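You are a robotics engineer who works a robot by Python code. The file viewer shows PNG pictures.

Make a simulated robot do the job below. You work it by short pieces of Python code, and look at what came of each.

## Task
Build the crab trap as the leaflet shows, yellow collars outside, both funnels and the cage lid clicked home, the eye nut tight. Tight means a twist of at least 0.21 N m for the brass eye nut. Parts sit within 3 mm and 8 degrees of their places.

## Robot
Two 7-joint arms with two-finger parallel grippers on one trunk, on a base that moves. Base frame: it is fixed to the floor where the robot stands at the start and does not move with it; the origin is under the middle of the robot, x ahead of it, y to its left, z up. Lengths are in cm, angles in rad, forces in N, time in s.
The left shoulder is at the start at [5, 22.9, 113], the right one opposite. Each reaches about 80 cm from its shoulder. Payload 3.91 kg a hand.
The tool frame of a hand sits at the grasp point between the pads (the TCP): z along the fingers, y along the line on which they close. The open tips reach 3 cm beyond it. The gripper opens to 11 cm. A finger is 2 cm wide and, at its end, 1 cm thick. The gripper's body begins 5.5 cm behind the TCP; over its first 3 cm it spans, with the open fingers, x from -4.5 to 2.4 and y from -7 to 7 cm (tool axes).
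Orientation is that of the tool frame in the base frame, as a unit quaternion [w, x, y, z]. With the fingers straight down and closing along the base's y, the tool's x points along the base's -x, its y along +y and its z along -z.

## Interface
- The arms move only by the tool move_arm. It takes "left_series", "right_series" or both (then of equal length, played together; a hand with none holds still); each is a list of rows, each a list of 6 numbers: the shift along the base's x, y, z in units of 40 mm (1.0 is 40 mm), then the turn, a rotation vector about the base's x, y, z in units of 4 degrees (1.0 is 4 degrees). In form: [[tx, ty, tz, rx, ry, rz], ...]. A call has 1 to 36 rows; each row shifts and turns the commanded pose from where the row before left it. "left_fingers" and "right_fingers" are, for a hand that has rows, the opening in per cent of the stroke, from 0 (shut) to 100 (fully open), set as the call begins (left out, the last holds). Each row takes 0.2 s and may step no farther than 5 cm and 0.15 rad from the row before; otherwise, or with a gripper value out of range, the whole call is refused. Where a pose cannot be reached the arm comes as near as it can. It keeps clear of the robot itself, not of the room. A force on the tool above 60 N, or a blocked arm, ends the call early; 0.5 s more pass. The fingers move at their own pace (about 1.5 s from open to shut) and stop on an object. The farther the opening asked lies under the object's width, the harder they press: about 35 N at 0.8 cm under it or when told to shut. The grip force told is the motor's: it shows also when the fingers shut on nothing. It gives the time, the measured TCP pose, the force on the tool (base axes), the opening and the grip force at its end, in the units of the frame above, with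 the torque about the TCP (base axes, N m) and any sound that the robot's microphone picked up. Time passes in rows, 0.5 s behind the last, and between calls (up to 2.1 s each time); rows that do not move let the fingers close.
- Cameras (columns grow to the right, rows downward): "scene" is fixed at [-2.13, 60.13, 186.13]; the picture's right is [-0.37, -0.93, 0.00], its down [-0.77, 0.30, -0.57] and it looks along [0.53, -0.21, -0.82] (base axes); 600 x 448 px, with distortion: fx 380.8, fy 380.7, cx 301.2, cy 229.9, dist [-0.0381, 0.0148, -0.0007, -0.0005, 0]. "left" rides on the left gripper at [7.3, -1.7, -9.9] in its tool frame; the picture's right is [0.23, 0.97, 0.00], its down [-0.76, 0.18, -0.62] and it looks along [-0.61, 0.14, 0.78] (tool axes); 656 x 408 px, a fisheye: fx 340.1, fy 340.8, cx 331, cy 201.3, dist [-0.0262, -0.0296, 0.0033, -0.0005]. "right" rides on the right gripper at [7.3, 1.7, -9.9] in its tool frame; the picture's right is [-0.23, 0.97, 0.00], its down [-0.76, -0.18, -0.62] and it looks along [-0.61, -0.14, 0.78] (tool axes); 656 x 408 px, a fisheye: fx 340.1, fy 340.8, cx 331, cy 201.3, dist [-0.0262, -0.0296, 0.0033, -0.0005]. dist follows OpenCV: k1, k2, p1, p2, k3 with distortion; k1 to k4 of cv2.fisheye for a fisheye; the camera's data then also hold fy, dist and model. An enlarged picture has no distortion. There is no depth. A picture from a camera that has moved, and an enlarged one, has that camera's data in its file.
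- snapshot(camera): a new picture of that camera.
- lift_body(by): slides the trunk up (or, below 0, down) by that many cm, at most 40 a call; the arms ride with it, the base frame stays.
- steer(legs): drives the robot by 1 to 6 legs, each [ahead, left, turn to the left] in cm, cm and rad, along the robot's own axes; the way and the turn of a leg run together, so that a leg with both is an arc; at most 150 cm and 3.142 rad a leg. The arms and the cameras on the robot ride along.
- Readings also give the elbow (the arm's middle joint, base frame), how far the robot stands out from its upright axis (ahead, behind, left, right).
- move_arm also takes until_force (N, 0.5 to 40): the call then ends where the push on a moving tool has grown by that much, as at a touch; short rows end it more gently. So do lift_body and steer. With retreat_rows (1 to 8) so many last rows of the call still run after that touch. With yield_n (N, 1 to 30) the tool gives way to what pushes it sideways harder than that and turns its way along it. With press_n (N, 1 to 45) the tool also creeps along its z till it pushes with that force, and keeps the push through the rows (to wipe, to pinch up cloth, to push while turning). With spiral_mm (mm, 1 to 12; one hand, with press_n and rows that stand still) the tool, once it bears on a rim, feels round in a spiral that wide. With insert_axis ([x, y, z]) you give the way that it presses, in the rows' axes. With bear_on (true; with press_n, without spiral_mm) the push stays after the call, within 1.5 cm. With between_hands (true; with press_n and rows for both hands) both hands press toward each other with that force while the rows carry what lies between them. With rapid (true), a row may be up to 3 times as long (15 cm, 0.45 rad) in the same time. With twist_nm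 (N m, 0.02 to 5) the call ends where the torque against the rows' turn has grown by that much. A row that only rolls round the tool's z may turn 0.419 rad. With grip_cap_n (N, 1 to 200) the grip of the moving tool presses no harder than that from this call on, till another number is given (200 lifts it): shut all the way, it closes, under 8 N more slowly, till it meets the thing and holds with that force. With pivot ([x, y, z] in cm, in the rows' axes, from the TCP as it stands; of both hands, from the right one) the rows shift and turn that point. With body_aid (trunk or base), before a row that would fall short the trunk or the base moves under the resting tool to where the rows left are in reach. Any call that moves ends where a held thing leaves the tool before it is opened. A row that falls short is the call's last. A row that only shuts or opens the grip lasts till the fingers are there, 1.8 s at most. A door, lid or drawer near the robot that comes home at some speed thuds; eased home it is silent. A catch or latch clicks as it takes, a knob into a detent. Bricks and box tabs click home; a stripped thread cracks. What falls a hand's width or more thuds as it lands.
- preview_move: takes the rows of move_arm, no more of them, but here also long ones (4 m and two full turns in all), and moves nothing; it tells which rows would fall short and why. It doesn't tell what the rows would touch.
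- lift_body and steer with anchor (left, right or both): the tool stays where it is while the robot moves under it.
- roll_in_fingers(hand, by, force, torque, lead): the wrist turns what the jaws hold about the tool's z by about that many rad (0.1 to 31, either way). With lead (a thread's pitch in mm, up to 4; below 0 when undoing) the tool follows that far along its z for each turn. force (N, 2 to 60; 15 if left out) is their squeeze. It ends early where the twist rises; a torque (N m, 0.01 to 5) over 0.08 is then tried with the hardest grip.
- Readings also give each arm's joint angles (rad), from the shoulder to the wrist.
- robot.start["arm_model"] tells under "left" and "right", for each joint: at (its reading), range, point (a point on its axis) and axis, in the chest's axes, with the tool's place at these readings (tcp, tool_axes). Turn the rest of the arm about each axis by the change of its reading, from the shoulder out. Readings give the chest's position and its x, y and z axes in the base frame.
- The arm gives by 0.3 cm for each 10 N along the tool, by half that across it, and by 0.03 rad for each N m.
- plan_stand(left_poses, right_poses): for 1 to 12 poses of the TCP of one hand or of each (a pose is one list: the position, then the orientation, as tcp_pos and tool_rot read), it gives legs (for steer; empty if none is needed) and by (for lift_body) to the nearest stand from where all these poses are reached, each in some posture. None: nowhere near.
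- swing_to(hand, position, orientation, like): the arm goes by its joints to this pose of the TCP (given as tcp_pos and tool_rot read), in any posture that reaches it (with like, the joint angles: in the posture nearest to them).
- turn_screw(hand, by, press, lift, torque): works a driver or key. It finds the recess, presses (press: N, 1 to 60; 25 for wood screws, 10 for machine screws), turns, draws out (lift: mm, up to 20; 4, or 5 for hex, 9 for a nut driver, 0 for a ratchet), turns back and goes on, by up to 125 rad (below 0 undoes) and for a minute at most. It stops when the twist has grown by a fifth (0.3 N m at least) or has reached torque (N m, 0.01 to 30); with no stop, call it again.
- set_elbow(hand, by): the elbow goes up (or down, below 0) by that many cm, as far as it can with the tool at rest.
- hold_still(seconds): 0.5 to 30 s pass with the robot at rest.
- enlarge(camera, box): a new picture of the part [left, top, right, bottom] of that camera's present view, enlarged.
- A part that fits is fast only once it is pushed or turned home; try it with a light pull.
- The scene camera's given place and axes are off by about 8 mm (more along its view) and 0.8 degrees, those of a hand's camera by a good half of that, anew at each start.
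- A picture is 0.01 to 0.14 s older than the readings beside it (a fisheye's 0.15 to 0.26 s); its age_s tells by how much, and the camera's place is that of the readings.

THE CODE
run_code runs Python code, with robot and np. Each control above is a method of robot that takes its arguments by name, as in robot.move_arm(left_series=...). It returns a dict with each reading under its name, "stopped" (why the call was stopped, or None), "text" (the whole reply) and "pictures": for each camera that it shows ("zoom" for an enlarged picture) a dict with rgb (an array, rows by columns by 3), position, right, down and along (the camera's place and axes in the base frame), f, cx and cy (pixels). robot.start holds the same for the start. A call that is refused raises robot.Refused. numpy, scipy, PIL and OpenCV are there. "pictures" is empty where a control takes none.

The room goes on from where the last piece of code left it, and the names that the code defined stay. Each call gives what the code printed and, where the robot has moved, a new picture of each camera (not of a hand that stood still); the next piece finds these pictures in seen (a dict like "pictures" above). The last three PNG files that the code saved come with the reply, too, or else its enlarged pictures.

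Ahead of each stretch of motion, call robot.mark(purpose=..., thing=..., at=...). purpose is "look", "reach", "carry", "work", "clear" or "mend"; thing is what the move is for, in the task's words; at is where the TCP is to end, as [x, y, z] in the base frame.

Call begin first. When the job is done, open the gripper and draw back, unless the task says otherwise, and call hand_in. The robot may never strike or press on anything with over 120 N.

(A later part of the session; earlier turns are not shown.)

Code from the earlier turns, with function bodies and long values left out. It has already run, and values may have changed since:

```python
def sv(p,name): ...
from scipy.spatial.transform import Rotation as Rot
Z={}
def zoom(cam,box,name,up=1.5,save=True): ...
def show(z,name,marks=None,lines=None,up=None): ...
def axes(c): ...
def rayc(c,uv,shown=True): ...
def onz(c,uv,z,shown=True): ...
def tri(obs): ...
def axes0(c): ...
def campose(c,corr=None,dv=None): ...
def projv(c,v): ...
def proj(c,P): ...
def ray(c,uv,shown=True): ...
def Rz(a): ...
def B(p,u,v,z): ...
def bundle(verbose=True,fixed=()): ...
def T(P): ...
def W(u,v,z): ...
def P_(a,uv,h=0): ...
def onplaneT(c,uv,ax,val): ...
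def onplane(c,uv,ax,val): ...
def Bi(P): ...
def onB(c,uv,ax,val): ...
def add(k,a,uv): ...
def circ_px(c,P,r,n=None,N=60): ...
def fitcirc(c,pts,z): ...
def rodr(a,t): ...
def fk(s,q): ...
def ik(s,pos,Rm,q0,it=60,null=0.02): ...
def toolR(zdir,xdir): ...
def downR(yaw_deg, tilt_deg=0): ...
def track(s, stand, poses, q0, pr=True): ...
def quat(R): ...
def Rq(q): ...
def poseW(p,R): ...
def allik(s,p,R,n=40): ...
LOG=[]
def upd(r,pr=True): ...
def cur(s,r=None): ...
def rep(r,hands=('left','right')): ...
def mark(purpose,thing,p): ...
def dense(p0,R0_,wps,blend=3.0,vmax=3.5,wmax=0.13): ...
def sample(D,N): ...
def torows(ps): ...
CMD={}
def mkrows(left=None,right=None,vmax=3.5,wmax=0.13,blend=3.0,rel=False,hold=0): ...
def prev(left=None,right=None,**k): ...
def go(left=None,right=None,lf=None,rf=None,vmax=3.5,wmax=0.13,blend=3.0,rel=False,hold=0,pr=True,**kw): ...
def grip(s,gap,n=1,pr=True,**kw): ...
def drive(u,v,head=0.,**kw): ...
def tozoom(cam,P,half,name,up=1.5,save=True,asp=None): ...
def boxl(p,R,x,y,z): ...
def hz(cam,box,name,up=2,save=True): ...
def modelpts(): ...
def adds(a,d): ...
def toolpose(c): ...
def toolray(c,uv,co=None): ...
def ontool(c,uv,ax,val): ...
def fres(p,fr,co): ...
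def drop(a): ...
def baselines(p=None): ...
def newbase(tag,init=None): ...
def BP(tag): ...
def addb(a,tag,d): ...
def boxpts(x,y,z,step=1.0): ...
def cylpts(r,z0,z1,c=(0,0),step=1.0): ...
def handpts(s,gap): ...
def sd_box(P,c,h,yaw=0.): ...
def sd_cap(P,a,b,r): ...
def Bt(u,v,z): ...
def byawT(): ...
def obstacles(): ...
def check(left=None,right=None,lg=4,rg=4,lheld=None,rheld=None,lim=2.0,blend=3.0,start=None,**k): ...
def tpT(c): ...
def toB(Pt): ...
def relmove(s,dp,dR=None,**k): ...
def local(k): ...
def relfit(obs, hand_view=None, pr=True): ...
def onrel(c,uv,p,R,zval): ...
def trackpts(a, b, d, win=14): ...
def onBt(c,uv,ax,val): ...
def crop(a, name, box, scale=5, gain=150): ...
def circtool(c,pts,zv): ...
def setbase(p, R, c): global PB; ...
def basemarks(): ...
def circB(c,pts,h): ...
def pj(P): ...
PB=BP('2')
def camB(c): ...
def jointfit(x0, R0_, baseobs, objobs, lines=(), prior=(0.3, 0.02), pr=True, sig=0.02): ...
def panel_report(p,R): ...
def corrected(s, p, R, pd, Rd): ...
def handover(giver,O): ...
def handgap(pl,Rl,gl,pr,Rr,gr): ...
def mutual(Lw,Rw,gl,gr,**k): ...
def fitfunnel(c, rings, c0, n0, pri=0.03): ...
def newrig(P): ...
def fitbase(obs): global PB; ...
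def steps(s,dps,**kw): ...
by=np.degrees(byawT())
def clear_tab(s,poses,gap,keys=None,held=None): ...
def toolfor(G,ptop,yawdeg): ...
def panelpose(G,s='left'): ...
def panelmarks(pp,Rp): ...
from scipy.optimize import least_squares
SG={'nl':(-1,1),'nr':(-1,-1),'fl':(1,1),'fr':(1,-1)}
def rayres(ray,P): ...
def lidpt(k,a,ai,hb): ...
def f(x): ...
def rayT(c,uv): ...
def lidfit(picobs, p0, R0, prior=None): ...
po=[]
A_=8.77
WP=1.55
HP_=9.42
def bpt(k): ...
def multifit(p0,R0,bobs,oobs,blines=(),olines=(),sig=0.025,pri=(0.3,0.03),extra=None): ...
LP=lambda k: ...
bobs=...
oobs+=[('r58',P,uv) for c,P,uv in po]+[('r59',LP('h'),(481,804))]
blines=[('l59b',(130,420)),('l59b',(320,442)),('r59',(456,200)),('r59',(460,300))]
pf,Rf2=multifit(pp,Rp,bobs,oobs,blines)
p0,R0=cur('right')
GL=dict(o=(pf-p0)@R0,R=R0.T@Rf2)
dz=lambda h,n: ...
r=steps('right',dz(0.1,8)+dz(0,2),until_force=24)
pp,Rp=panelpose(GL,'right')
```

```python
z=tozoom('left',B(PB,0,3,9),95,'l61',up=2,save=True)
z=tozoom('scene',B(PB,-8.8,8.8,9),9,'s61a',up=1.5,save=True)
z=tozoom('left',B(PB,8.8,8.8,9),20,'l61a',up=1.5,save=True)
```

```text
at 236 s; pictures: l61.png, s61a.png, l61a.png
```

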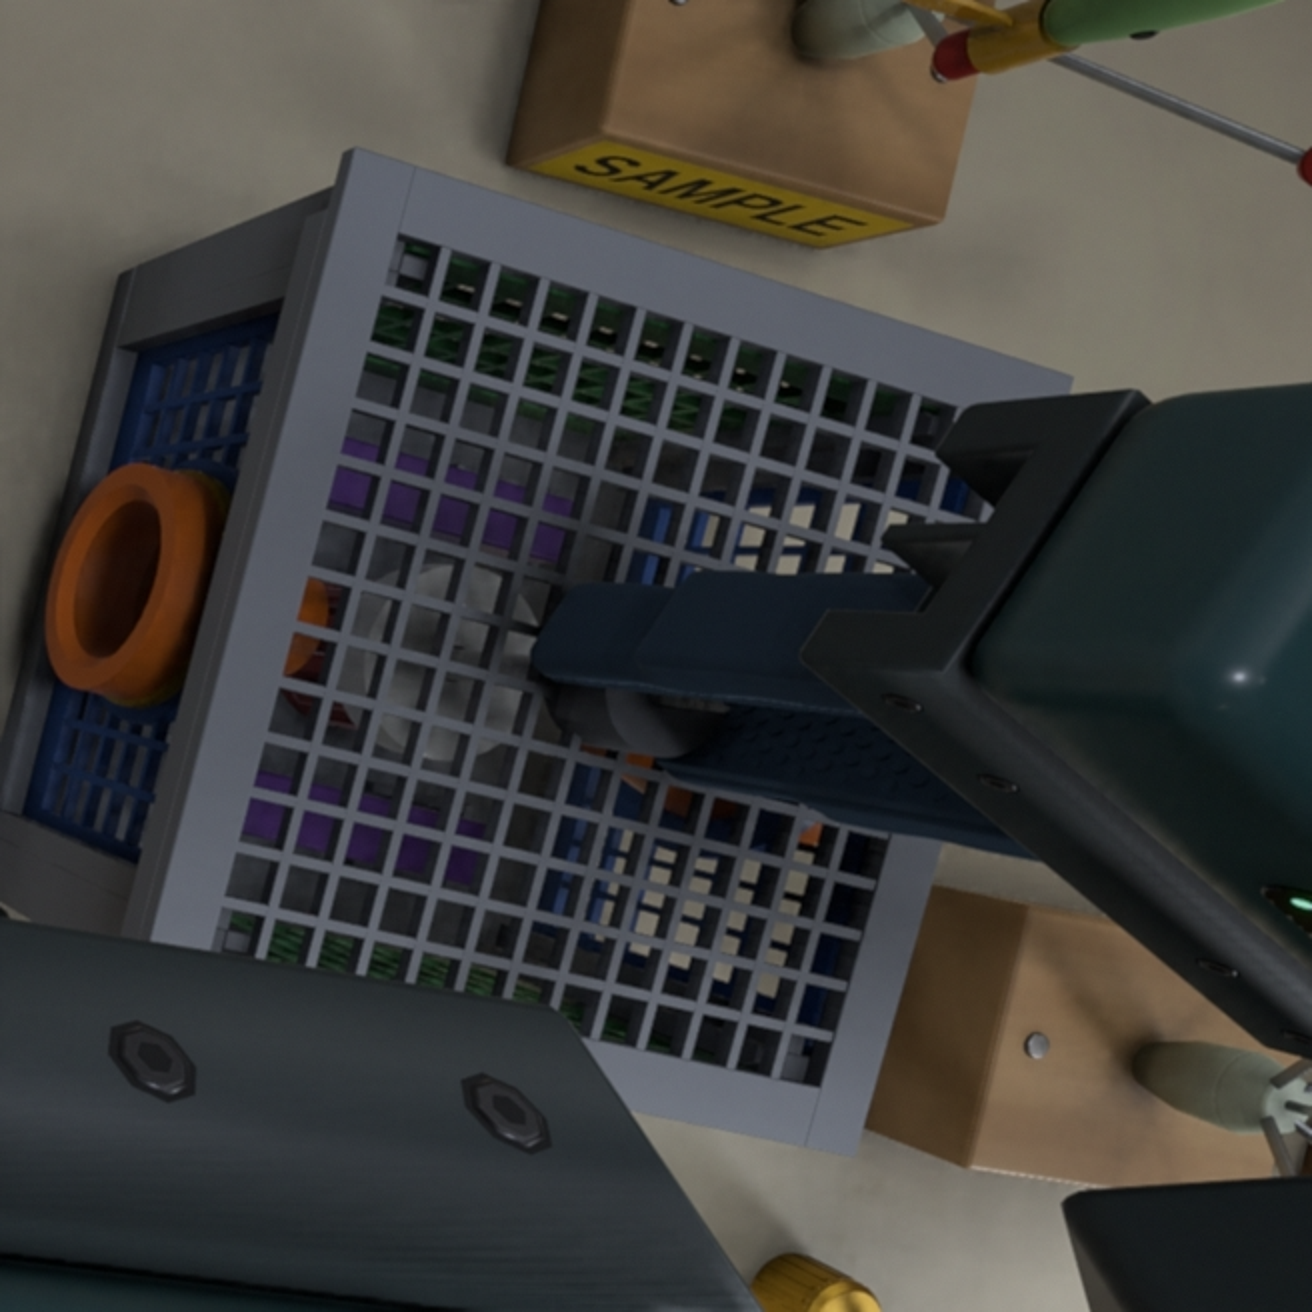

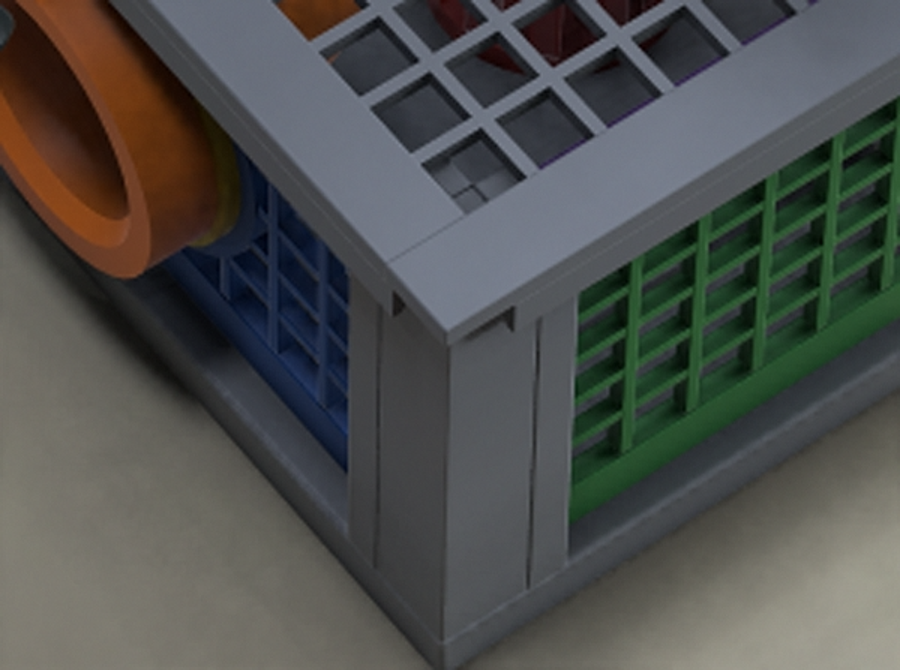

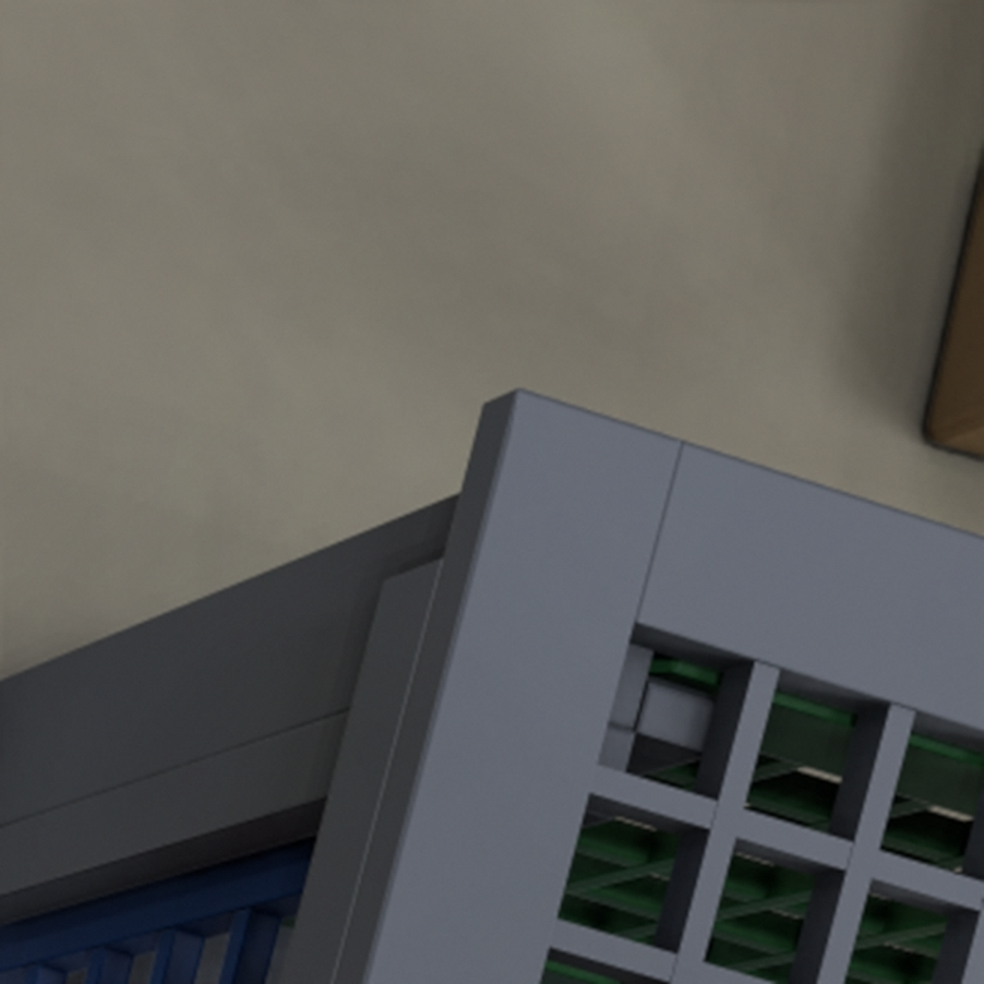

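```python
pp,Rp=panelpose(GL,'right')
bobs=[('s56','rod',(606,296)),('s56','post_nr',(1064,425)),('s56','post_nl',(540,748)),('s56','post_fr',(660,30)),('s61','rod',(603,369)),('s61a','posti_nl',(476,185)),('s61a','base_nl',(442,641)),
 ('l61a','posti_fl',(637,729)),('l61','base0_fl',(119,275))]
oobs=[('s61',LP(k),uv) for k,uv in [('o_nl',(538,809)),('o_nr',(1067,485)),('i_fl',(217,379)),('i_nl',(547,746)),('i_nr',(996,475))]]
oobs+=[('s61a',LP('o_nl'),(447,333)),('s61a',LP('i_nl'),(466,214)),('l61a',LP('o_fl'),(520,389)),('l61a',LP('i_fl'),(634,622))]
oobs+=[('l61',LP(k),uv) for k,uv in [('o_fl',(355,148)),('o_fr',(1073,378)),('o_nr',(856,1156)),('i_fl',(398,234)),('i_nr',(821,1086))]]
pf,Rf2=multifit(pp,Rp,bobs,oobs)
print('fit',toB(pf),Rot.from_matrix(Rf2).as_euler('xyz',degrees=True),by)
# thickness of the lid's plate and skirt from l61a
def zat(c,uv,Pxy):
    o,d=rayT(c,uv); t=((Pxy[:2]-o[:2])@d[:2])/(d[:2]@d[:2]); return (o+t*d)[2]
c0=pf+Rf2@LP('o_fl'); print(zat('l61a',(520,389),c0)-zat('l61a',(484,405),c0), zat('l61a',(443,558),c0)-zat('l61a',(384,581),c0))
```

```text
res [[0.02, 0.02], [-0.02, -0.04], [-0.0, -0.04], [0.01, 0.0], [0.03, -0.0], [-0.04, 0.01], [-0.0, 0.02], [0.0, 0.04], [0.0, -0.01], [-0.02, 0.0], [0.0, -0.02], [-0.01, 0.03], [0.02, 0.05], [0.01, 0.02], [-0.01, -0.04], [0.01, -0.01], [0.01, 0.01], [0.01, -0.0], [0.0, -0.02], [-0.01, -0.0], [-0.0, 0.01], [-0.02, -0.01], [0.01, -0.0]] []
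sd [0.041 0.048 0.084 0.003 0.003 0.002] cams ['l', 's'] [-0.14  -0.083 -0.037 -0.002 -0.003 -0.001 -0.017  0.024 -0.02  -0.     0.002  0.   ]
fit [ 0.081 -0.164  9.679] [-0.255 -0.04  -2.821] -2.461167481750977
0.4049975198606717 0.7266566415708837
at 236 s; pictures: none, as the robot has not moved
```

```python
r=steps('right',dz(0.1,7)+dz(0,2),until_force=18)
pp,Rp=panelpose(GL,'right'); print('kin',toB(pp),Rot.from_matrix(Rp).as_euler('xyz',degrees=True),r.get('heard'),r.get('right_mean force'),CMD['right'][0])
z=hz('right',[270,60,410,220],'r62',up=1.4,save=True)
z=tozoom('scene',B(PB,0,0,9),50,'s62',up=2,save=True)
```

```text
t 238.4 stopped: None chest [ 33.86    4.879 112.61 ]
 left: p[ 75.85  28.12 100.08] x[0.818 0.005 0.576] z[ 0.576 -0.001 -0.818] F[ 0.5 -0.5 -0.1] M[0.02 0.02 0.02] gap 2.39 grip 0.1 q[ 1.75  1.17 -1.65  2.39 -2.04  1.38  1.28] el[ 53.  55. 115.]
 right: p[78.1   3.91 89.94] x[-0.917  0.399 -0.006] z[ 0.008  0.003 -1.   ] F[-1.4 -2.7 28. ] M[-0.14  0.05  0.18] gap 2.86 grip 35.4 q[ 1.51  0.29 -1.61  1.62 -1.64  1.51 -1.39] el[ 69. -25. 111.]
 | right joints allow a turn about the tool's z of: [4.363, -1.571]
kin [ 0.054 -0.036  9.603] [ 0.321 -0.575 -2.143] None [-0.32, -2.84, 27.56] [78.184  3.84  88.389]
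at 238 s; pictures: scene, r62.png, s62.png
```

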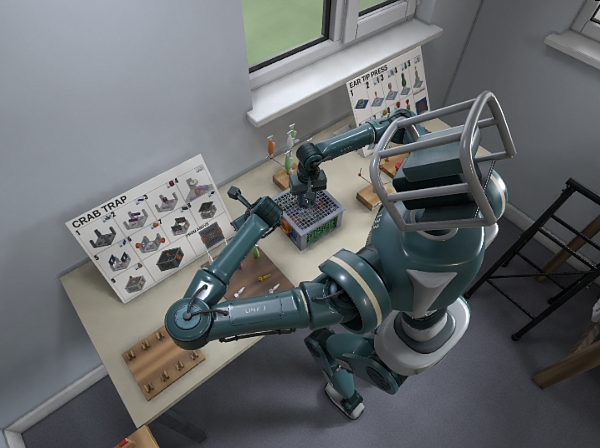

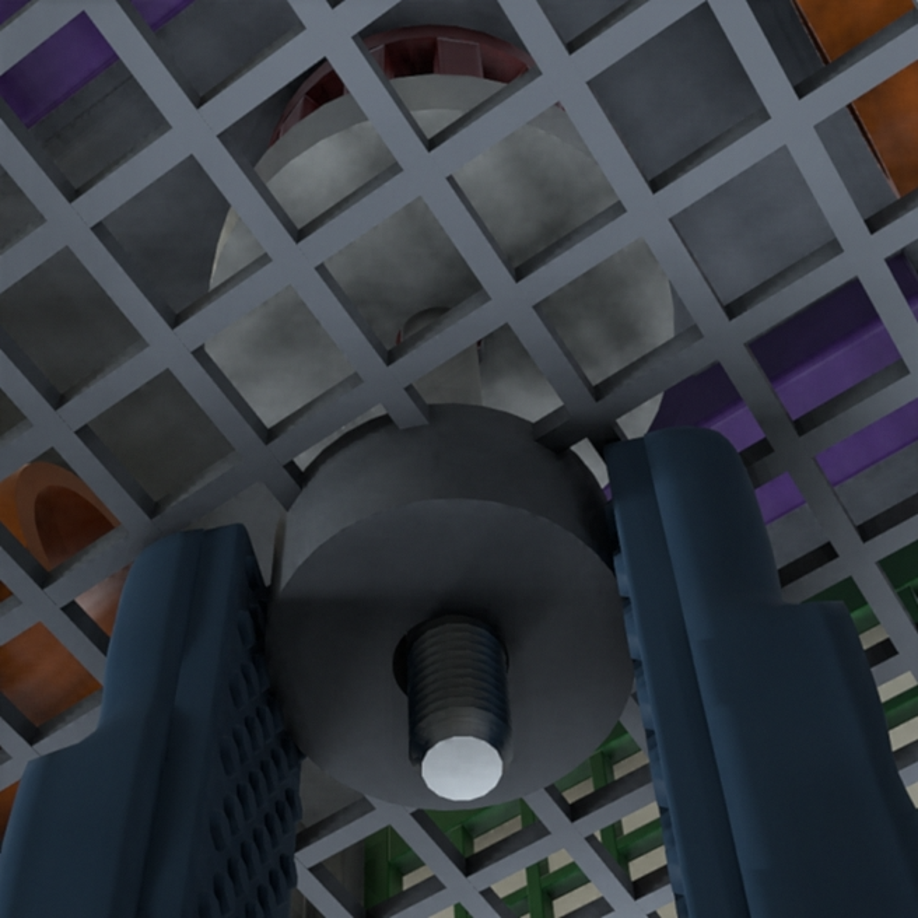

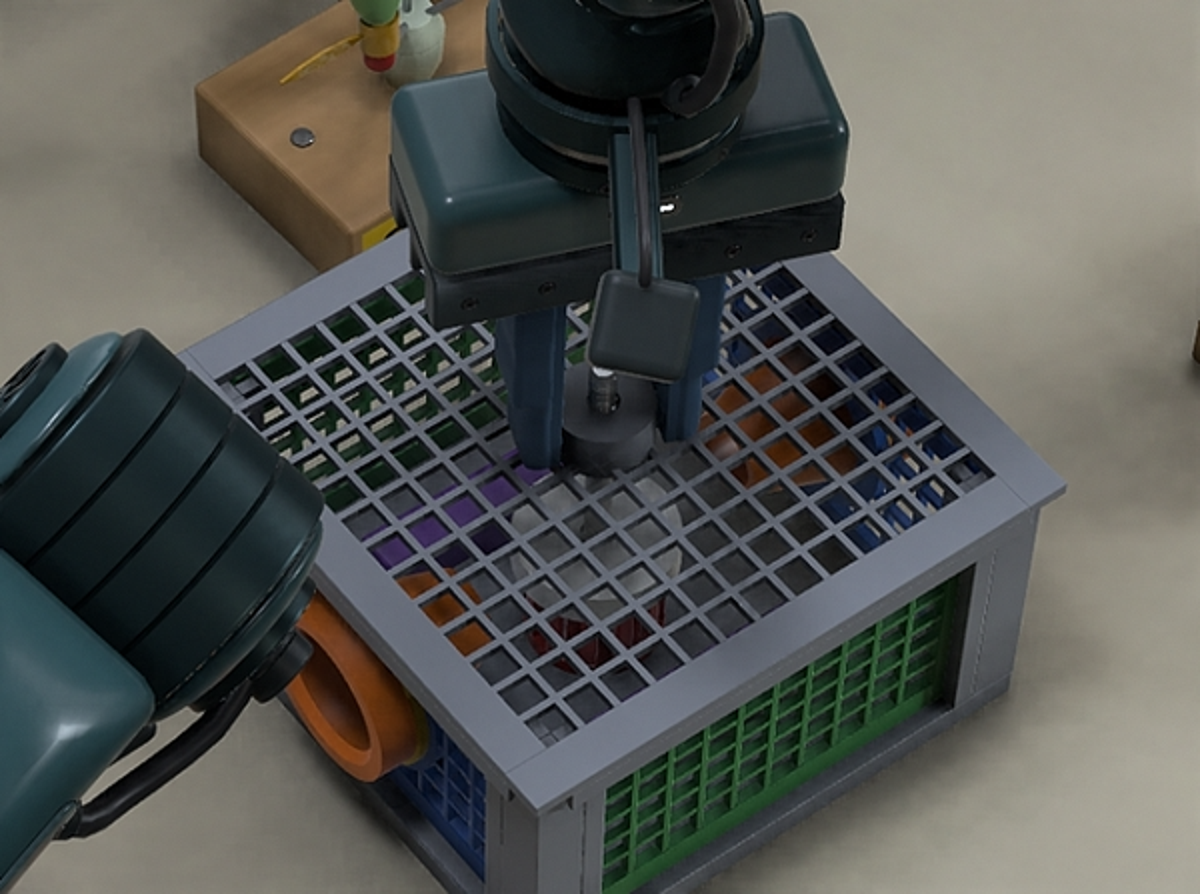

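```python
z=tozoom('right',B(PB,-7.4,-7.4,9.6),22,'r63a',up=1.4,save=True)
z=tozoom('right',B(PB,7.4,7.4,9.6),22,'r63b',up=1.4,save=True)
z=tozoom('left',B(PB,-7.4,-7.4,9.6),14,'l63a',up=1.4,save=True)
z=tozoom('left',B(PB,7.4,7.4,9.6),20,'l63b',up=1.4,save=False)
```

```text
at 238 s; pictures: r63a.png, r63b.png, l63a.png
```

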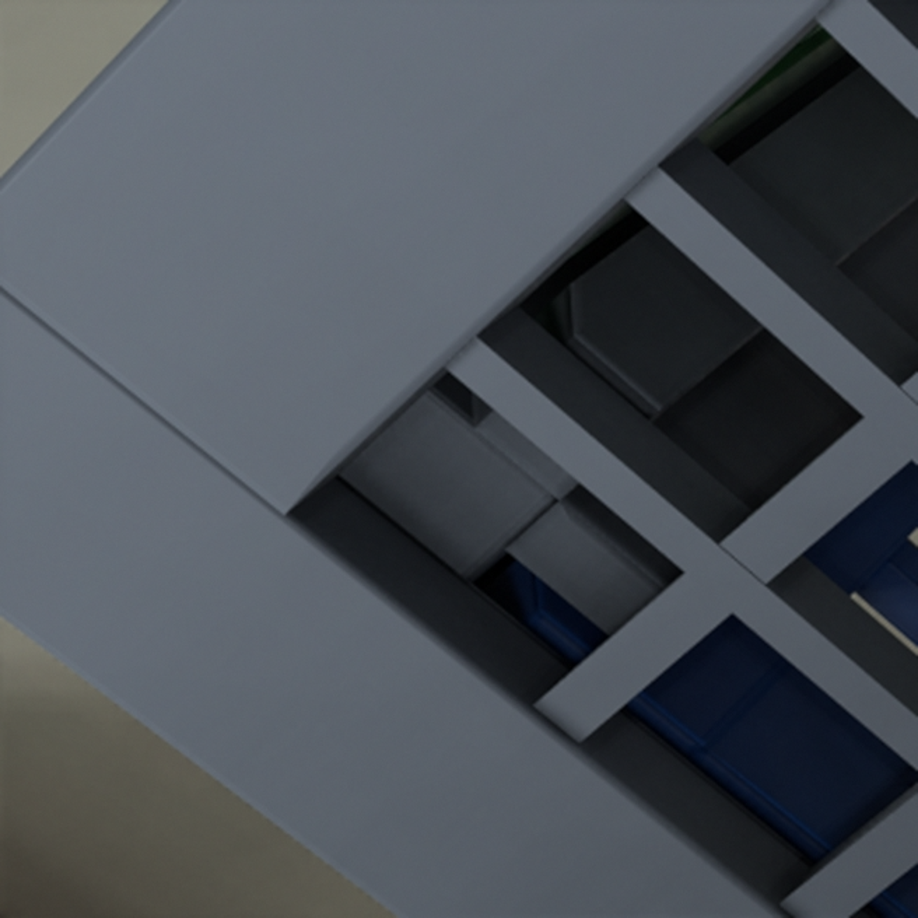

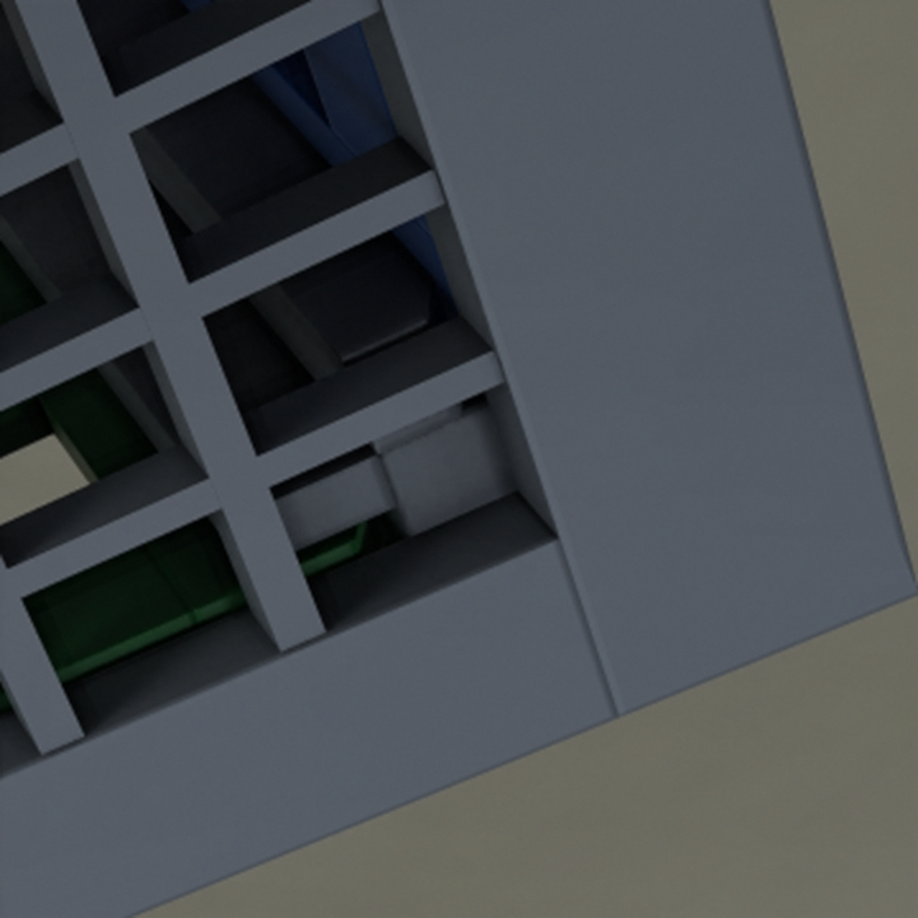

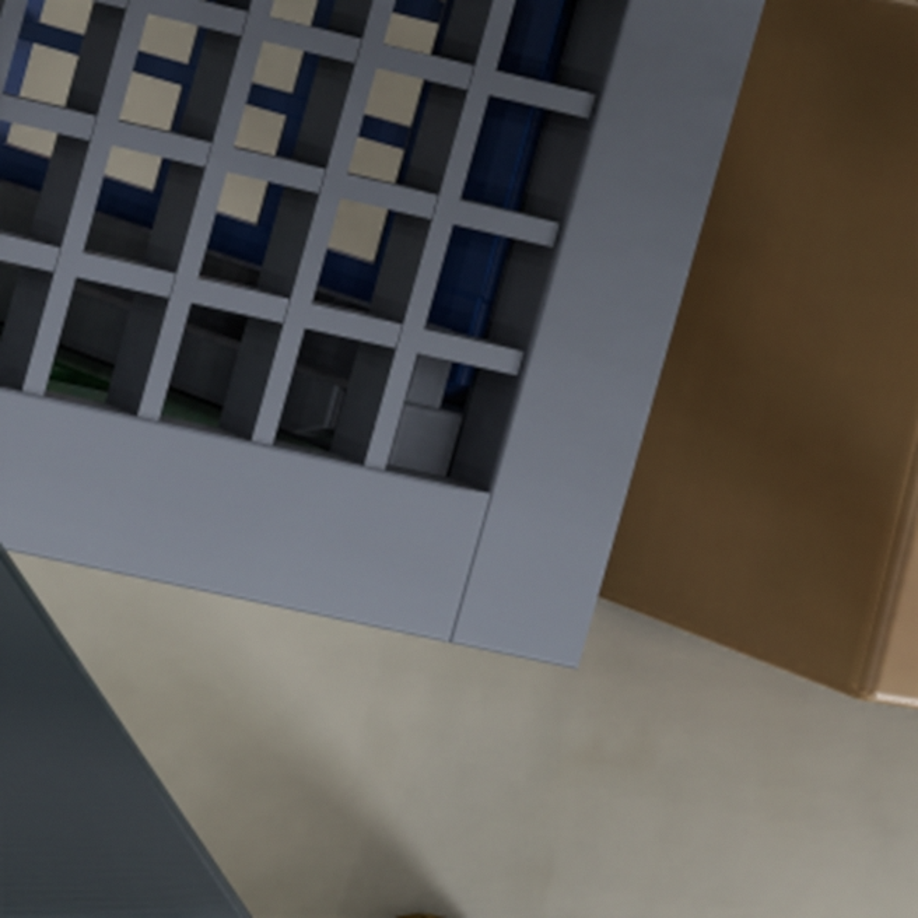

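```python
Rb=Rot.from_euler('z',byawT()).as_matrix(); ztop=76.86+9.8
def at(c,uv,z):
    o,d=rayT(c,uv); return (o+d*(z-o[2])/d[2])@Rb
V=[('r63a','nr',(287,516),(559,498)),('r63b','fl',(556,539),(380,456)),('l61a','fl',(634,622),(637,729)),('s61a','nl',(466,214),(476,185))]
def g(x):
    out=[]
    for c,k,ui,up_ in V:
        s=np.array(SG[k]); d=(at(c,up_,ztop-x[3])-at(c,ui,ztop))[:2]
        m=-s*x[4]-x[:2]-x[2]*7.79*np.array([-s[1],s[0]])
        out+=list((d-m)/(0.03 if c[0]=='s' else 0.01))
    out.append((x[4]-0.57)/0.05)
    return np.array(out)
s=least_squares(g,[0,0,0,0.4,0.57]); print('dx dy yaw depth inset',s.x,s.fun,np.sqrt(np.diag(np.linalg.inv(s.jac.T@s.jac))))
for c,ut,ub in [('r63a',(287,516),(335,475)),('r63b',(556,539),(518,491))]:
    P=at(c,ut,ztop)@Rb.T; print('plate',ztop-zat(c,ub,P))
for r_ in LOG[-5:]: print(r_['clock'],r_.get('heard'))
```

```text
dx dy yaw depth inset [ 0.014 -0.074 -0.001  0.397  0.595] [-0.015  0.619 -0.585  0.75   1.153 -0.735 -1.66  -1.901  0.508] [0.008 0.009 0.001 0.012 0.006]
plate 0.3778900102141449
plate 0.38723179691048415
224.5 None
229.8 None
234.2 None
236.4 None
238.4 None
at 238 s; pictures: none, as the robot has not moved
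```

```python
r=steps('right',dz(0.1,8)+dz(0,2),until_force=16)
pp,Rp=panelpose(GL,'right'); print('kin',toB(pp),Rot.from_matrix(Rp).as_euler('xyz',degrees=True),r.get('heard'),r.get('right_mean force'),CMD['right'][0])
z=hz('right',[270,60,410,220],'r64',up=1.4,save=True)
```

```text
t 240.8 stopped: stopped in row 9 (right hand): the force on the tool changed by as much as was asked; the commanded pose now lies on the row's line, as far along as the tool got chest [ 33.964   4.875 112.7  ]
 left: p[ 75.93  28.12 100.06] x[0.818 0.005 0.576] z[ 0.576 -0.001 -0.818] F[-1.1 -0.6 -0.1] M[-0.03  0.02  0.01] gap 2.39 grip 0.0 q[ 1.76  1.17 -1.65  2.39 -2.03  1.38  1.27] el[ 53.  55. 115.]
 right: p[78.25  3.95 89.9 ] x[-0.917  0.399 -0.002] z[ 0.003  0.003 -1.   ] F[-2.4  0.1  0.5] M[-0.04 -0.06 -0.04] gap 2.86 grip 34.9 q[ 1.51  0.29 -1.61  1.62 -1.64  1.51 -1.39] el[ 69. -25. 111.]
 | right joints allow a turn about the tool's z of: [4.363, -1.571] / stopped in row 9 (right hand): the force on the tool changed by as much as was asked; the commanded pose now lies on the row's line, as far along as the tool got
kin [0.189 0.011 9.563] [ 0.288 -0.321 -2.143] None None [78.251  3.951 89.9  ]
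at 241 s; pictures: scene, r64.png
```

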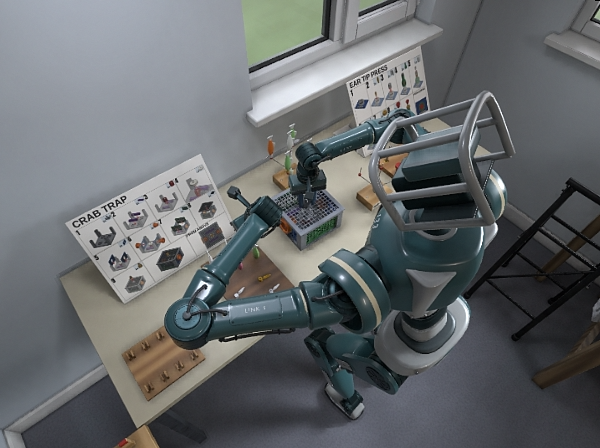

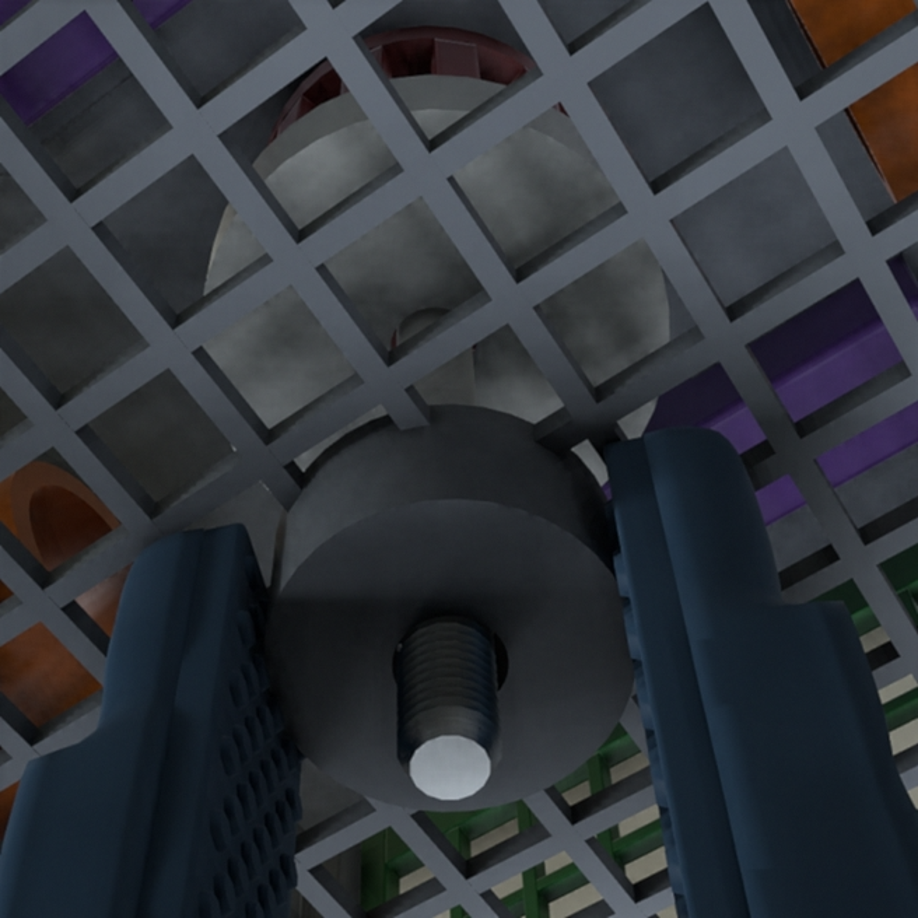

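```python
z=hz('scene',[188,195,222,222],'leaf8',up=1.8,save=True)
z=hz('left',[225,0,335,65],'leafA',up=1.8,save=True)
z=hz('left',[100,0,200,50],'leafB',up=1.8,save=True)
```

```text
at 241 s; pictures: leaf8.png, leafA.png, leafB.png
```

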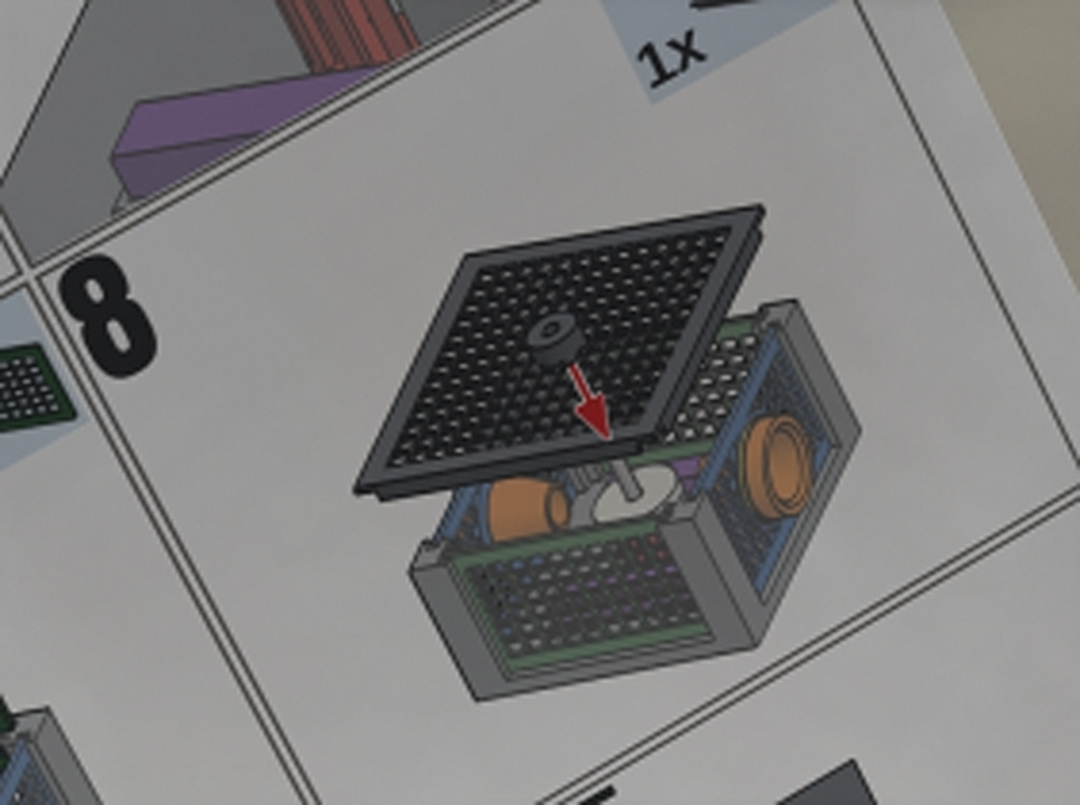

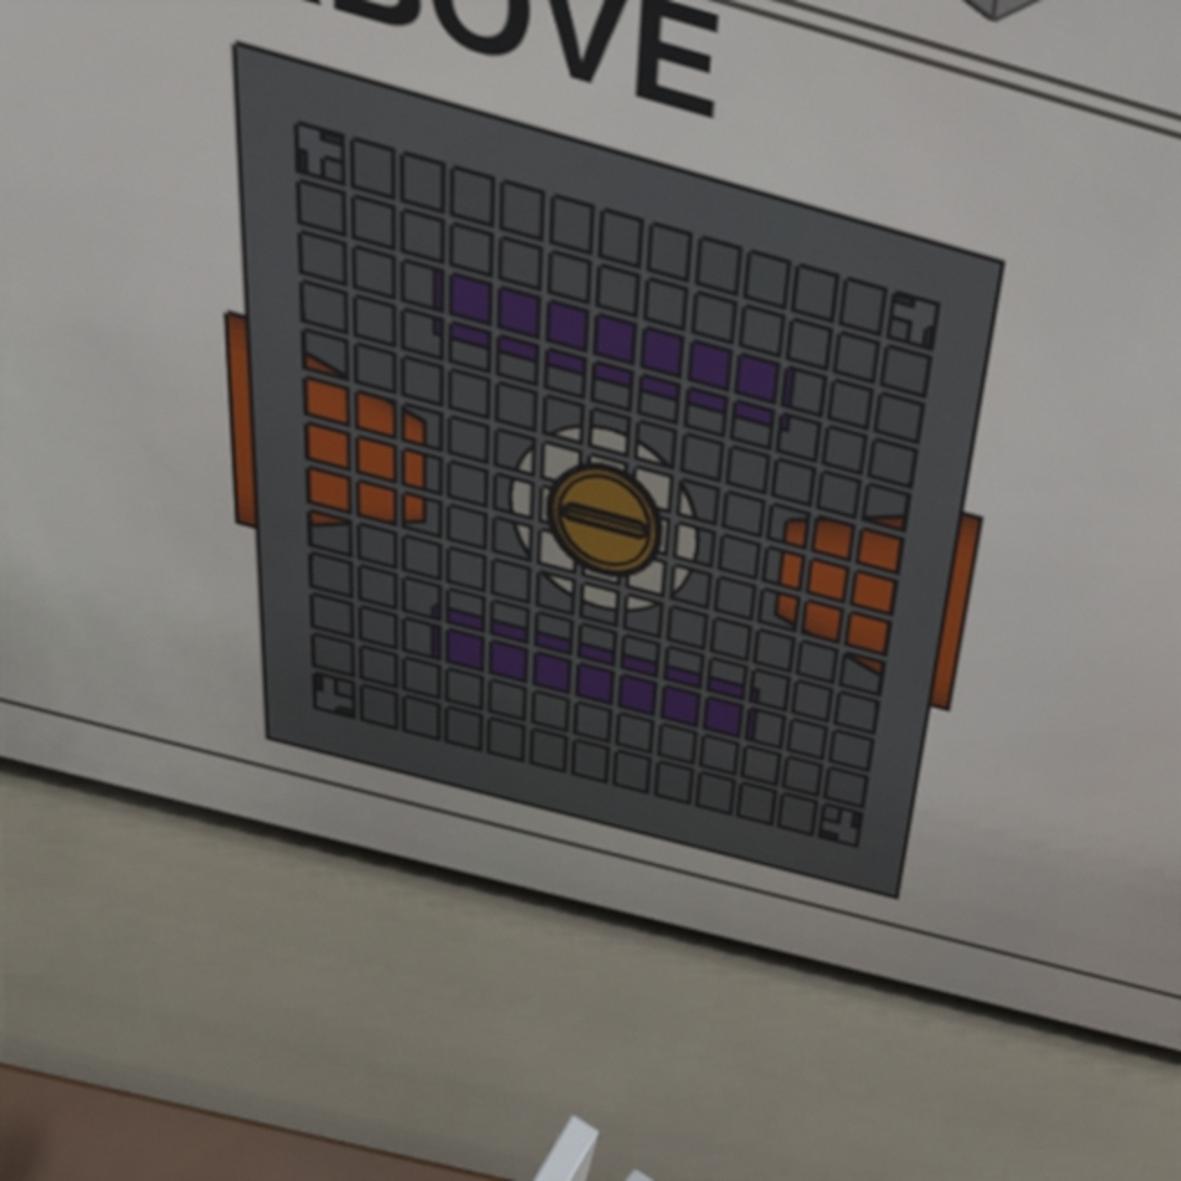

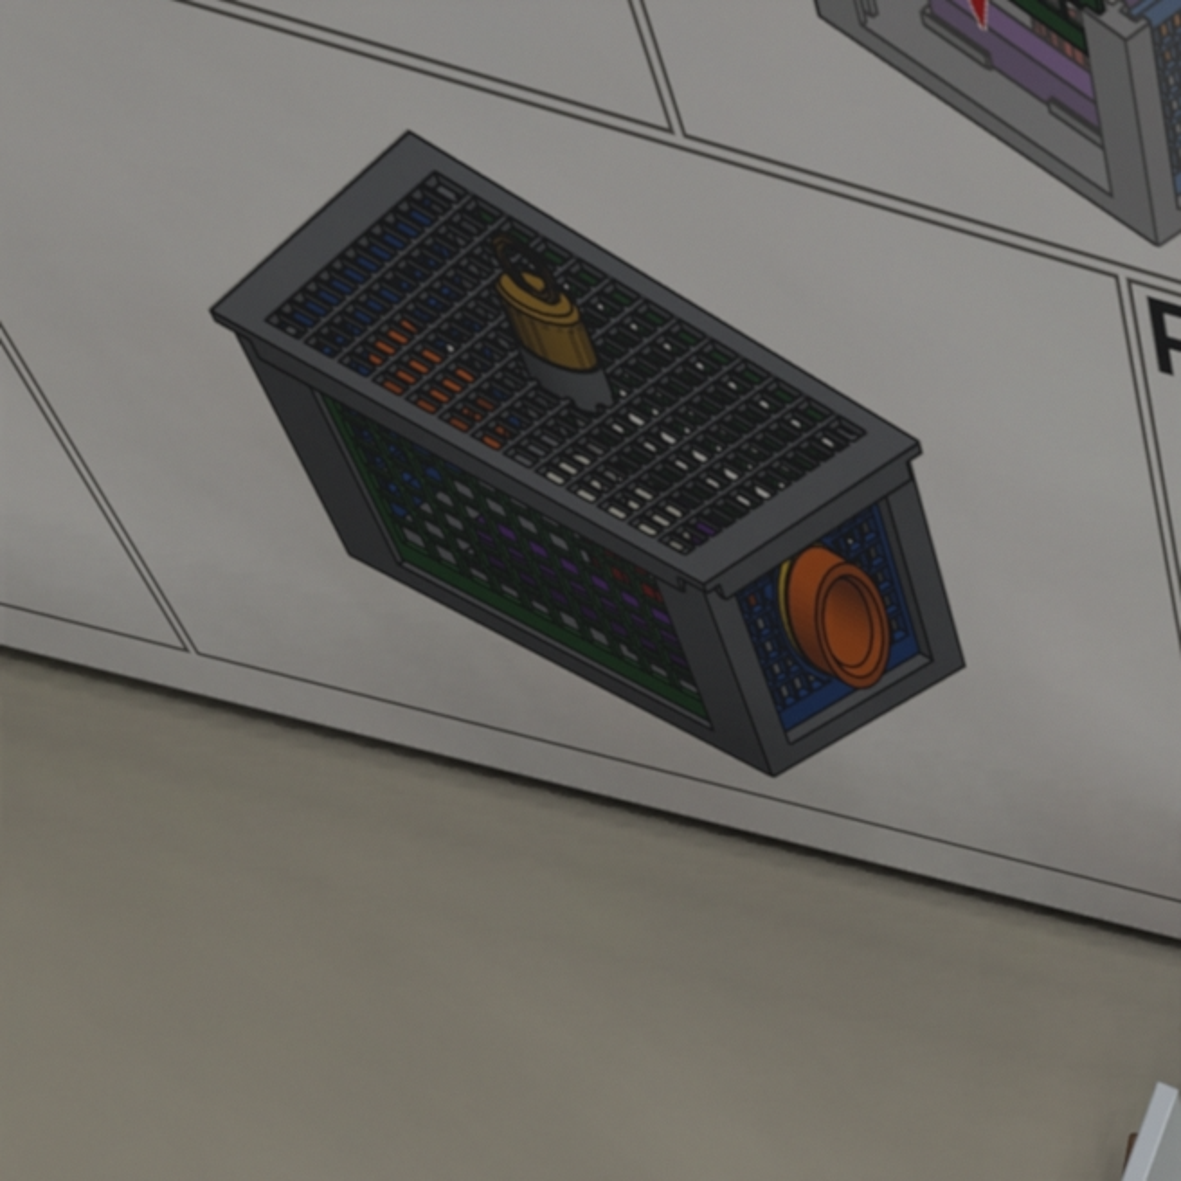

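```python
p0,R0=cur('right')
mark('work','cage lid',p0+[0,0,2.4])
r=steps('right',dz(-0.07,6)+dz(-0.33,6)+dz(0,2),until_force=4.5)
print(r.get('heard'),r.get('right_mean force'),cur('right')[0]-p0)
z=hz('right',[270,60,410,220],'r65',up=1.4,save=True)
z=tozoom('scene',B(PB,0,0,9),50,'s65',up=2,save=True)
```

```text
t 243.3 stopped: stopped in row 10 (right hand): the force on the tool changed by as much as was asked; the commanded pose now lies on the row's line, as far along as the tool got chest [ 33.964   4.875 112.73 ]
 left: p[ 75.88  28.2  100.01] x[0.819 0.005 0.574] z[ 0.574 -0.    -0.819] F[-0.1  0.1 -0.1] M[ 0.01  0.01 -0.03] gap 2.39 grip 0.1 q[ 1.76  1.17 -1.65  2.39 -2.04  1.38  1.28] el[ 53.  55. 115.]
 right: p[78.29  3.93 90.84] x[-0.916  0.401  0.   ] z[ 0.001  0.002 -1.   ] F[-3.5  0.6  0.2] M[ 0.    0.13 -0.02] gap 2.86 grip 35.0 q[ 1.52  0.29 -1.6   1.62 -1.62  1.53 -1.39] el[ 69. -25. 111.]
 | right joints allow a turn about the tool's z of: [4.363, -1.571] / stopped in row 10 (right hand): the force on the tool changed by as much as was asked; the commanded pose now lies on the row's line, as far along as the tool got
None None [ 0.035 -0.023  0.94 ]
at 243 s; pictures: scene, right, r65.png, s65.png
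```

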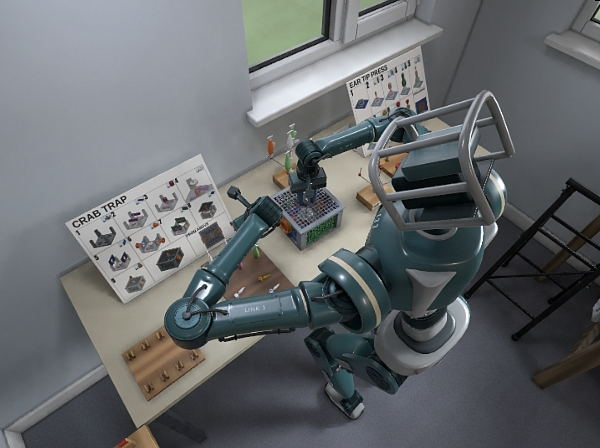

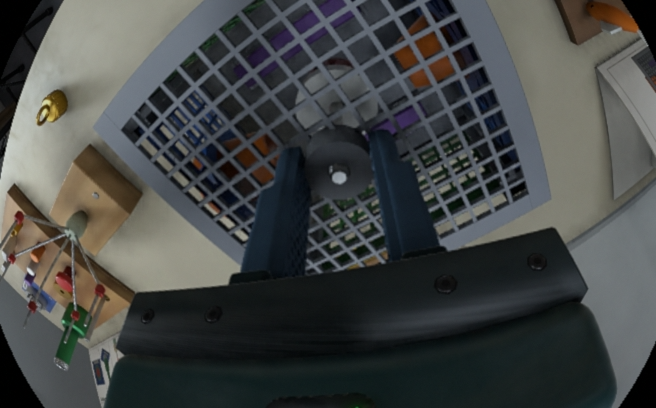

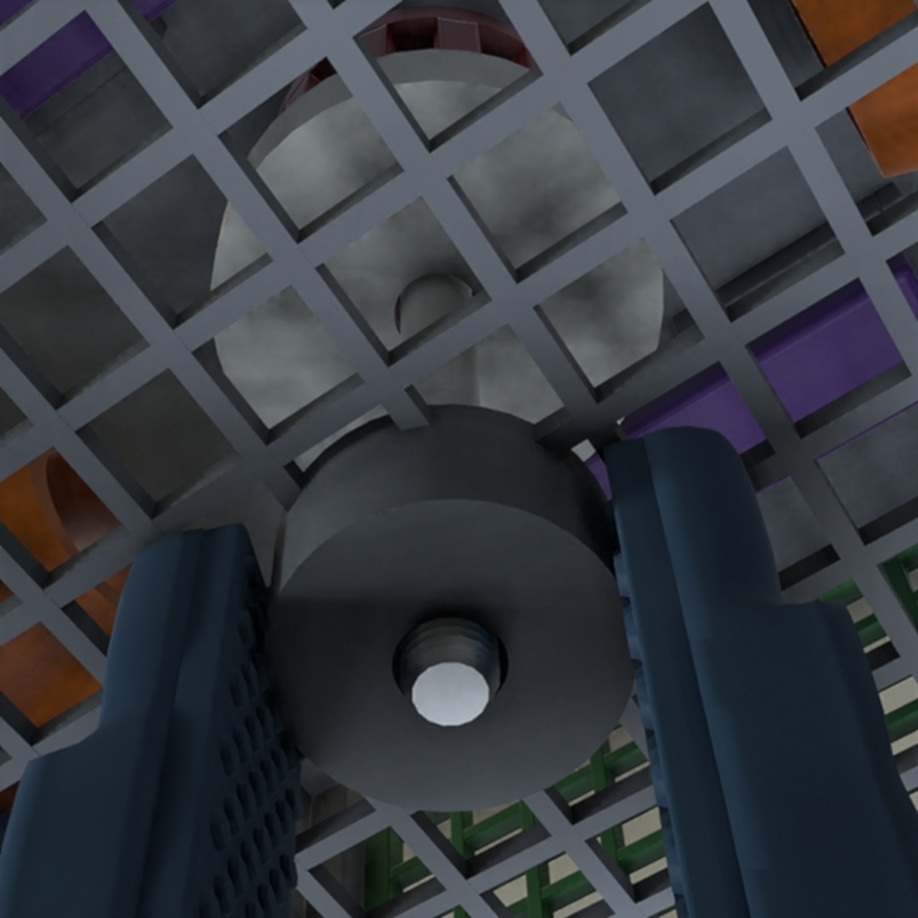

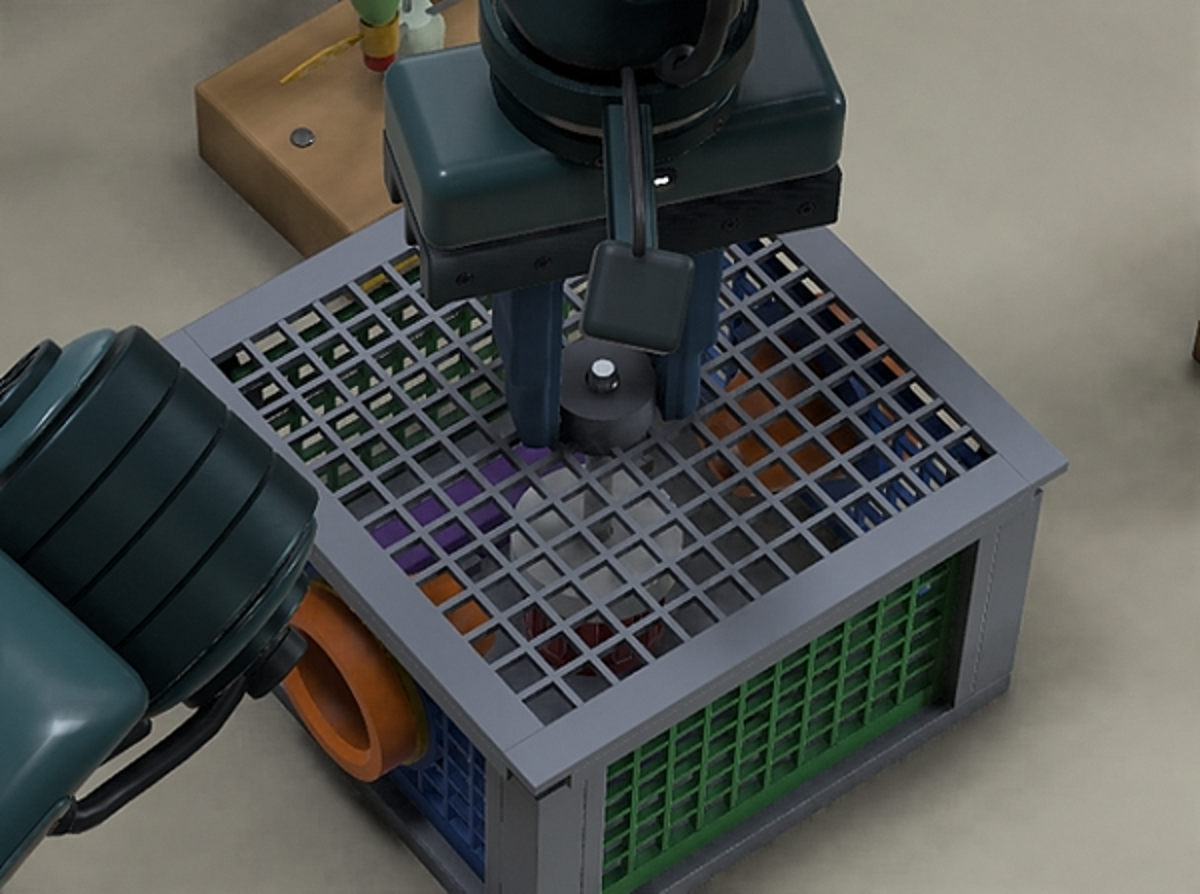

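```python
p0,R0=cur('right')
zb=76.86+9.81+0.94+1.22
def circ(c,pts,z):
    P=np.array([T(onz(Z[c],uv,z)) for uv in pts]); A=np.c_[2*P[:,:2],np.ones(len(P))]; q=np.linalg.lstsq(A,(P[:,:2]**2).sum(1),rcond=None)[0]; return q[:2],2*np.sqrt(q[2]+q[:2]@q[:2])
h,dh=circ('r65',[(393,664),(450,617),(508,662),(410,697),(491,697),(412,629),(490,629)],zb)
t,dt=circ('r65',[(412,694),(451,662),(490,693),(451,726)],76.86+12.45)
print(h,dh,t,dt,t-h, 'tcp',p0,Bt(0,0,0))
b_,db=circ('r65',[(268,640),(450,499),(637,650),(450,810),(330,537),(575,545)],zb); print(b_,db)
print((np.r_[h,zb]-p0)@R0,GL['o'])
for c in ['r60','r61','r62','r64']: print(c,Z[c]['position'])
```

```text
[78.327  3.701] 0.9232509285543302 [78.289  3.719] 0.6130840203789473 [-0.038  0.018] tcp [78.286  3.929 90.84 ] [78.133  3.907 76.86 ]
[78.325  3.693] 2.990567554381657
[-0.13  -0.196  2.01 ] [-0.075 -0.024  3.477]
r60 [ 65.44  31.43 100.04]
r61 [ 65.51  31.31 100.13]
r62 [65.35 31.3  99.78]
r64 [65.34 31.5  99.83]
at 243 s; pictures: none, as the robot has not moved
```

```python
mark('mend','cage lid',p0+[-0.17,0.03,2.9])
r=steps('right',[np.array([-0.17,0.03,0.1])]+dz(-0.7,4)+dz(0,2))
print(r.get('heard'),r.get('right_mean force'),cur('right')[0]-p0)
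z=hz('right',[300,80,380,190],'r66',up=1.5,save=True)
z=tozoom('scene',B(PB,0,0,11),50,'s66',up=2,save=True)
z=tozoom('left',B(PB,0,3,11),95,'l66',up=2,save=True)
z=tozoom('left',B(PB,0,0,12),22,'l66b',up=1.5,save=False)
z=hz('right',[200,0,460,220],'r66b',up=1.8,save=False)
```

```text
t 244.8 stopped: None chest [ 33.993   4.865 112.73 ]
 left: p[75.91 28.19 99.99] x[0.819 0.005 0.574] z[ 0.574 -0.    -0.819] F[ 0.2 -0.6 -0.1] M[ 0.01 -0.    0.  ] gap 2.39 grip 0.0 q[ 1.76  1.17 -1.65  2.39 -2.04  1.38  1.28] el[ 53.  55. 115.]
 right: p[78.13  3.94 93.68] x[-0.916  0.401 -0.004] z[ 0.004  0.    -1.   ] F[ 0.2  0.9 -0.4] M[-0.03 -0.01  0.04] gap 2.86 grip 35.0 q[ 1.57  0.29 -1.57  1.63 -1.58  1.57 -1.39] el[ 70. -25. 113.]
 | right joints allow a turn about the tool's z of: [4.363, -1.571]
None [0.0, 0.1, -0.88] [-0.155  0.011  2.84 ]
at 245 s; pictures: scene, right, r66.png, s66.png, l66.png
```

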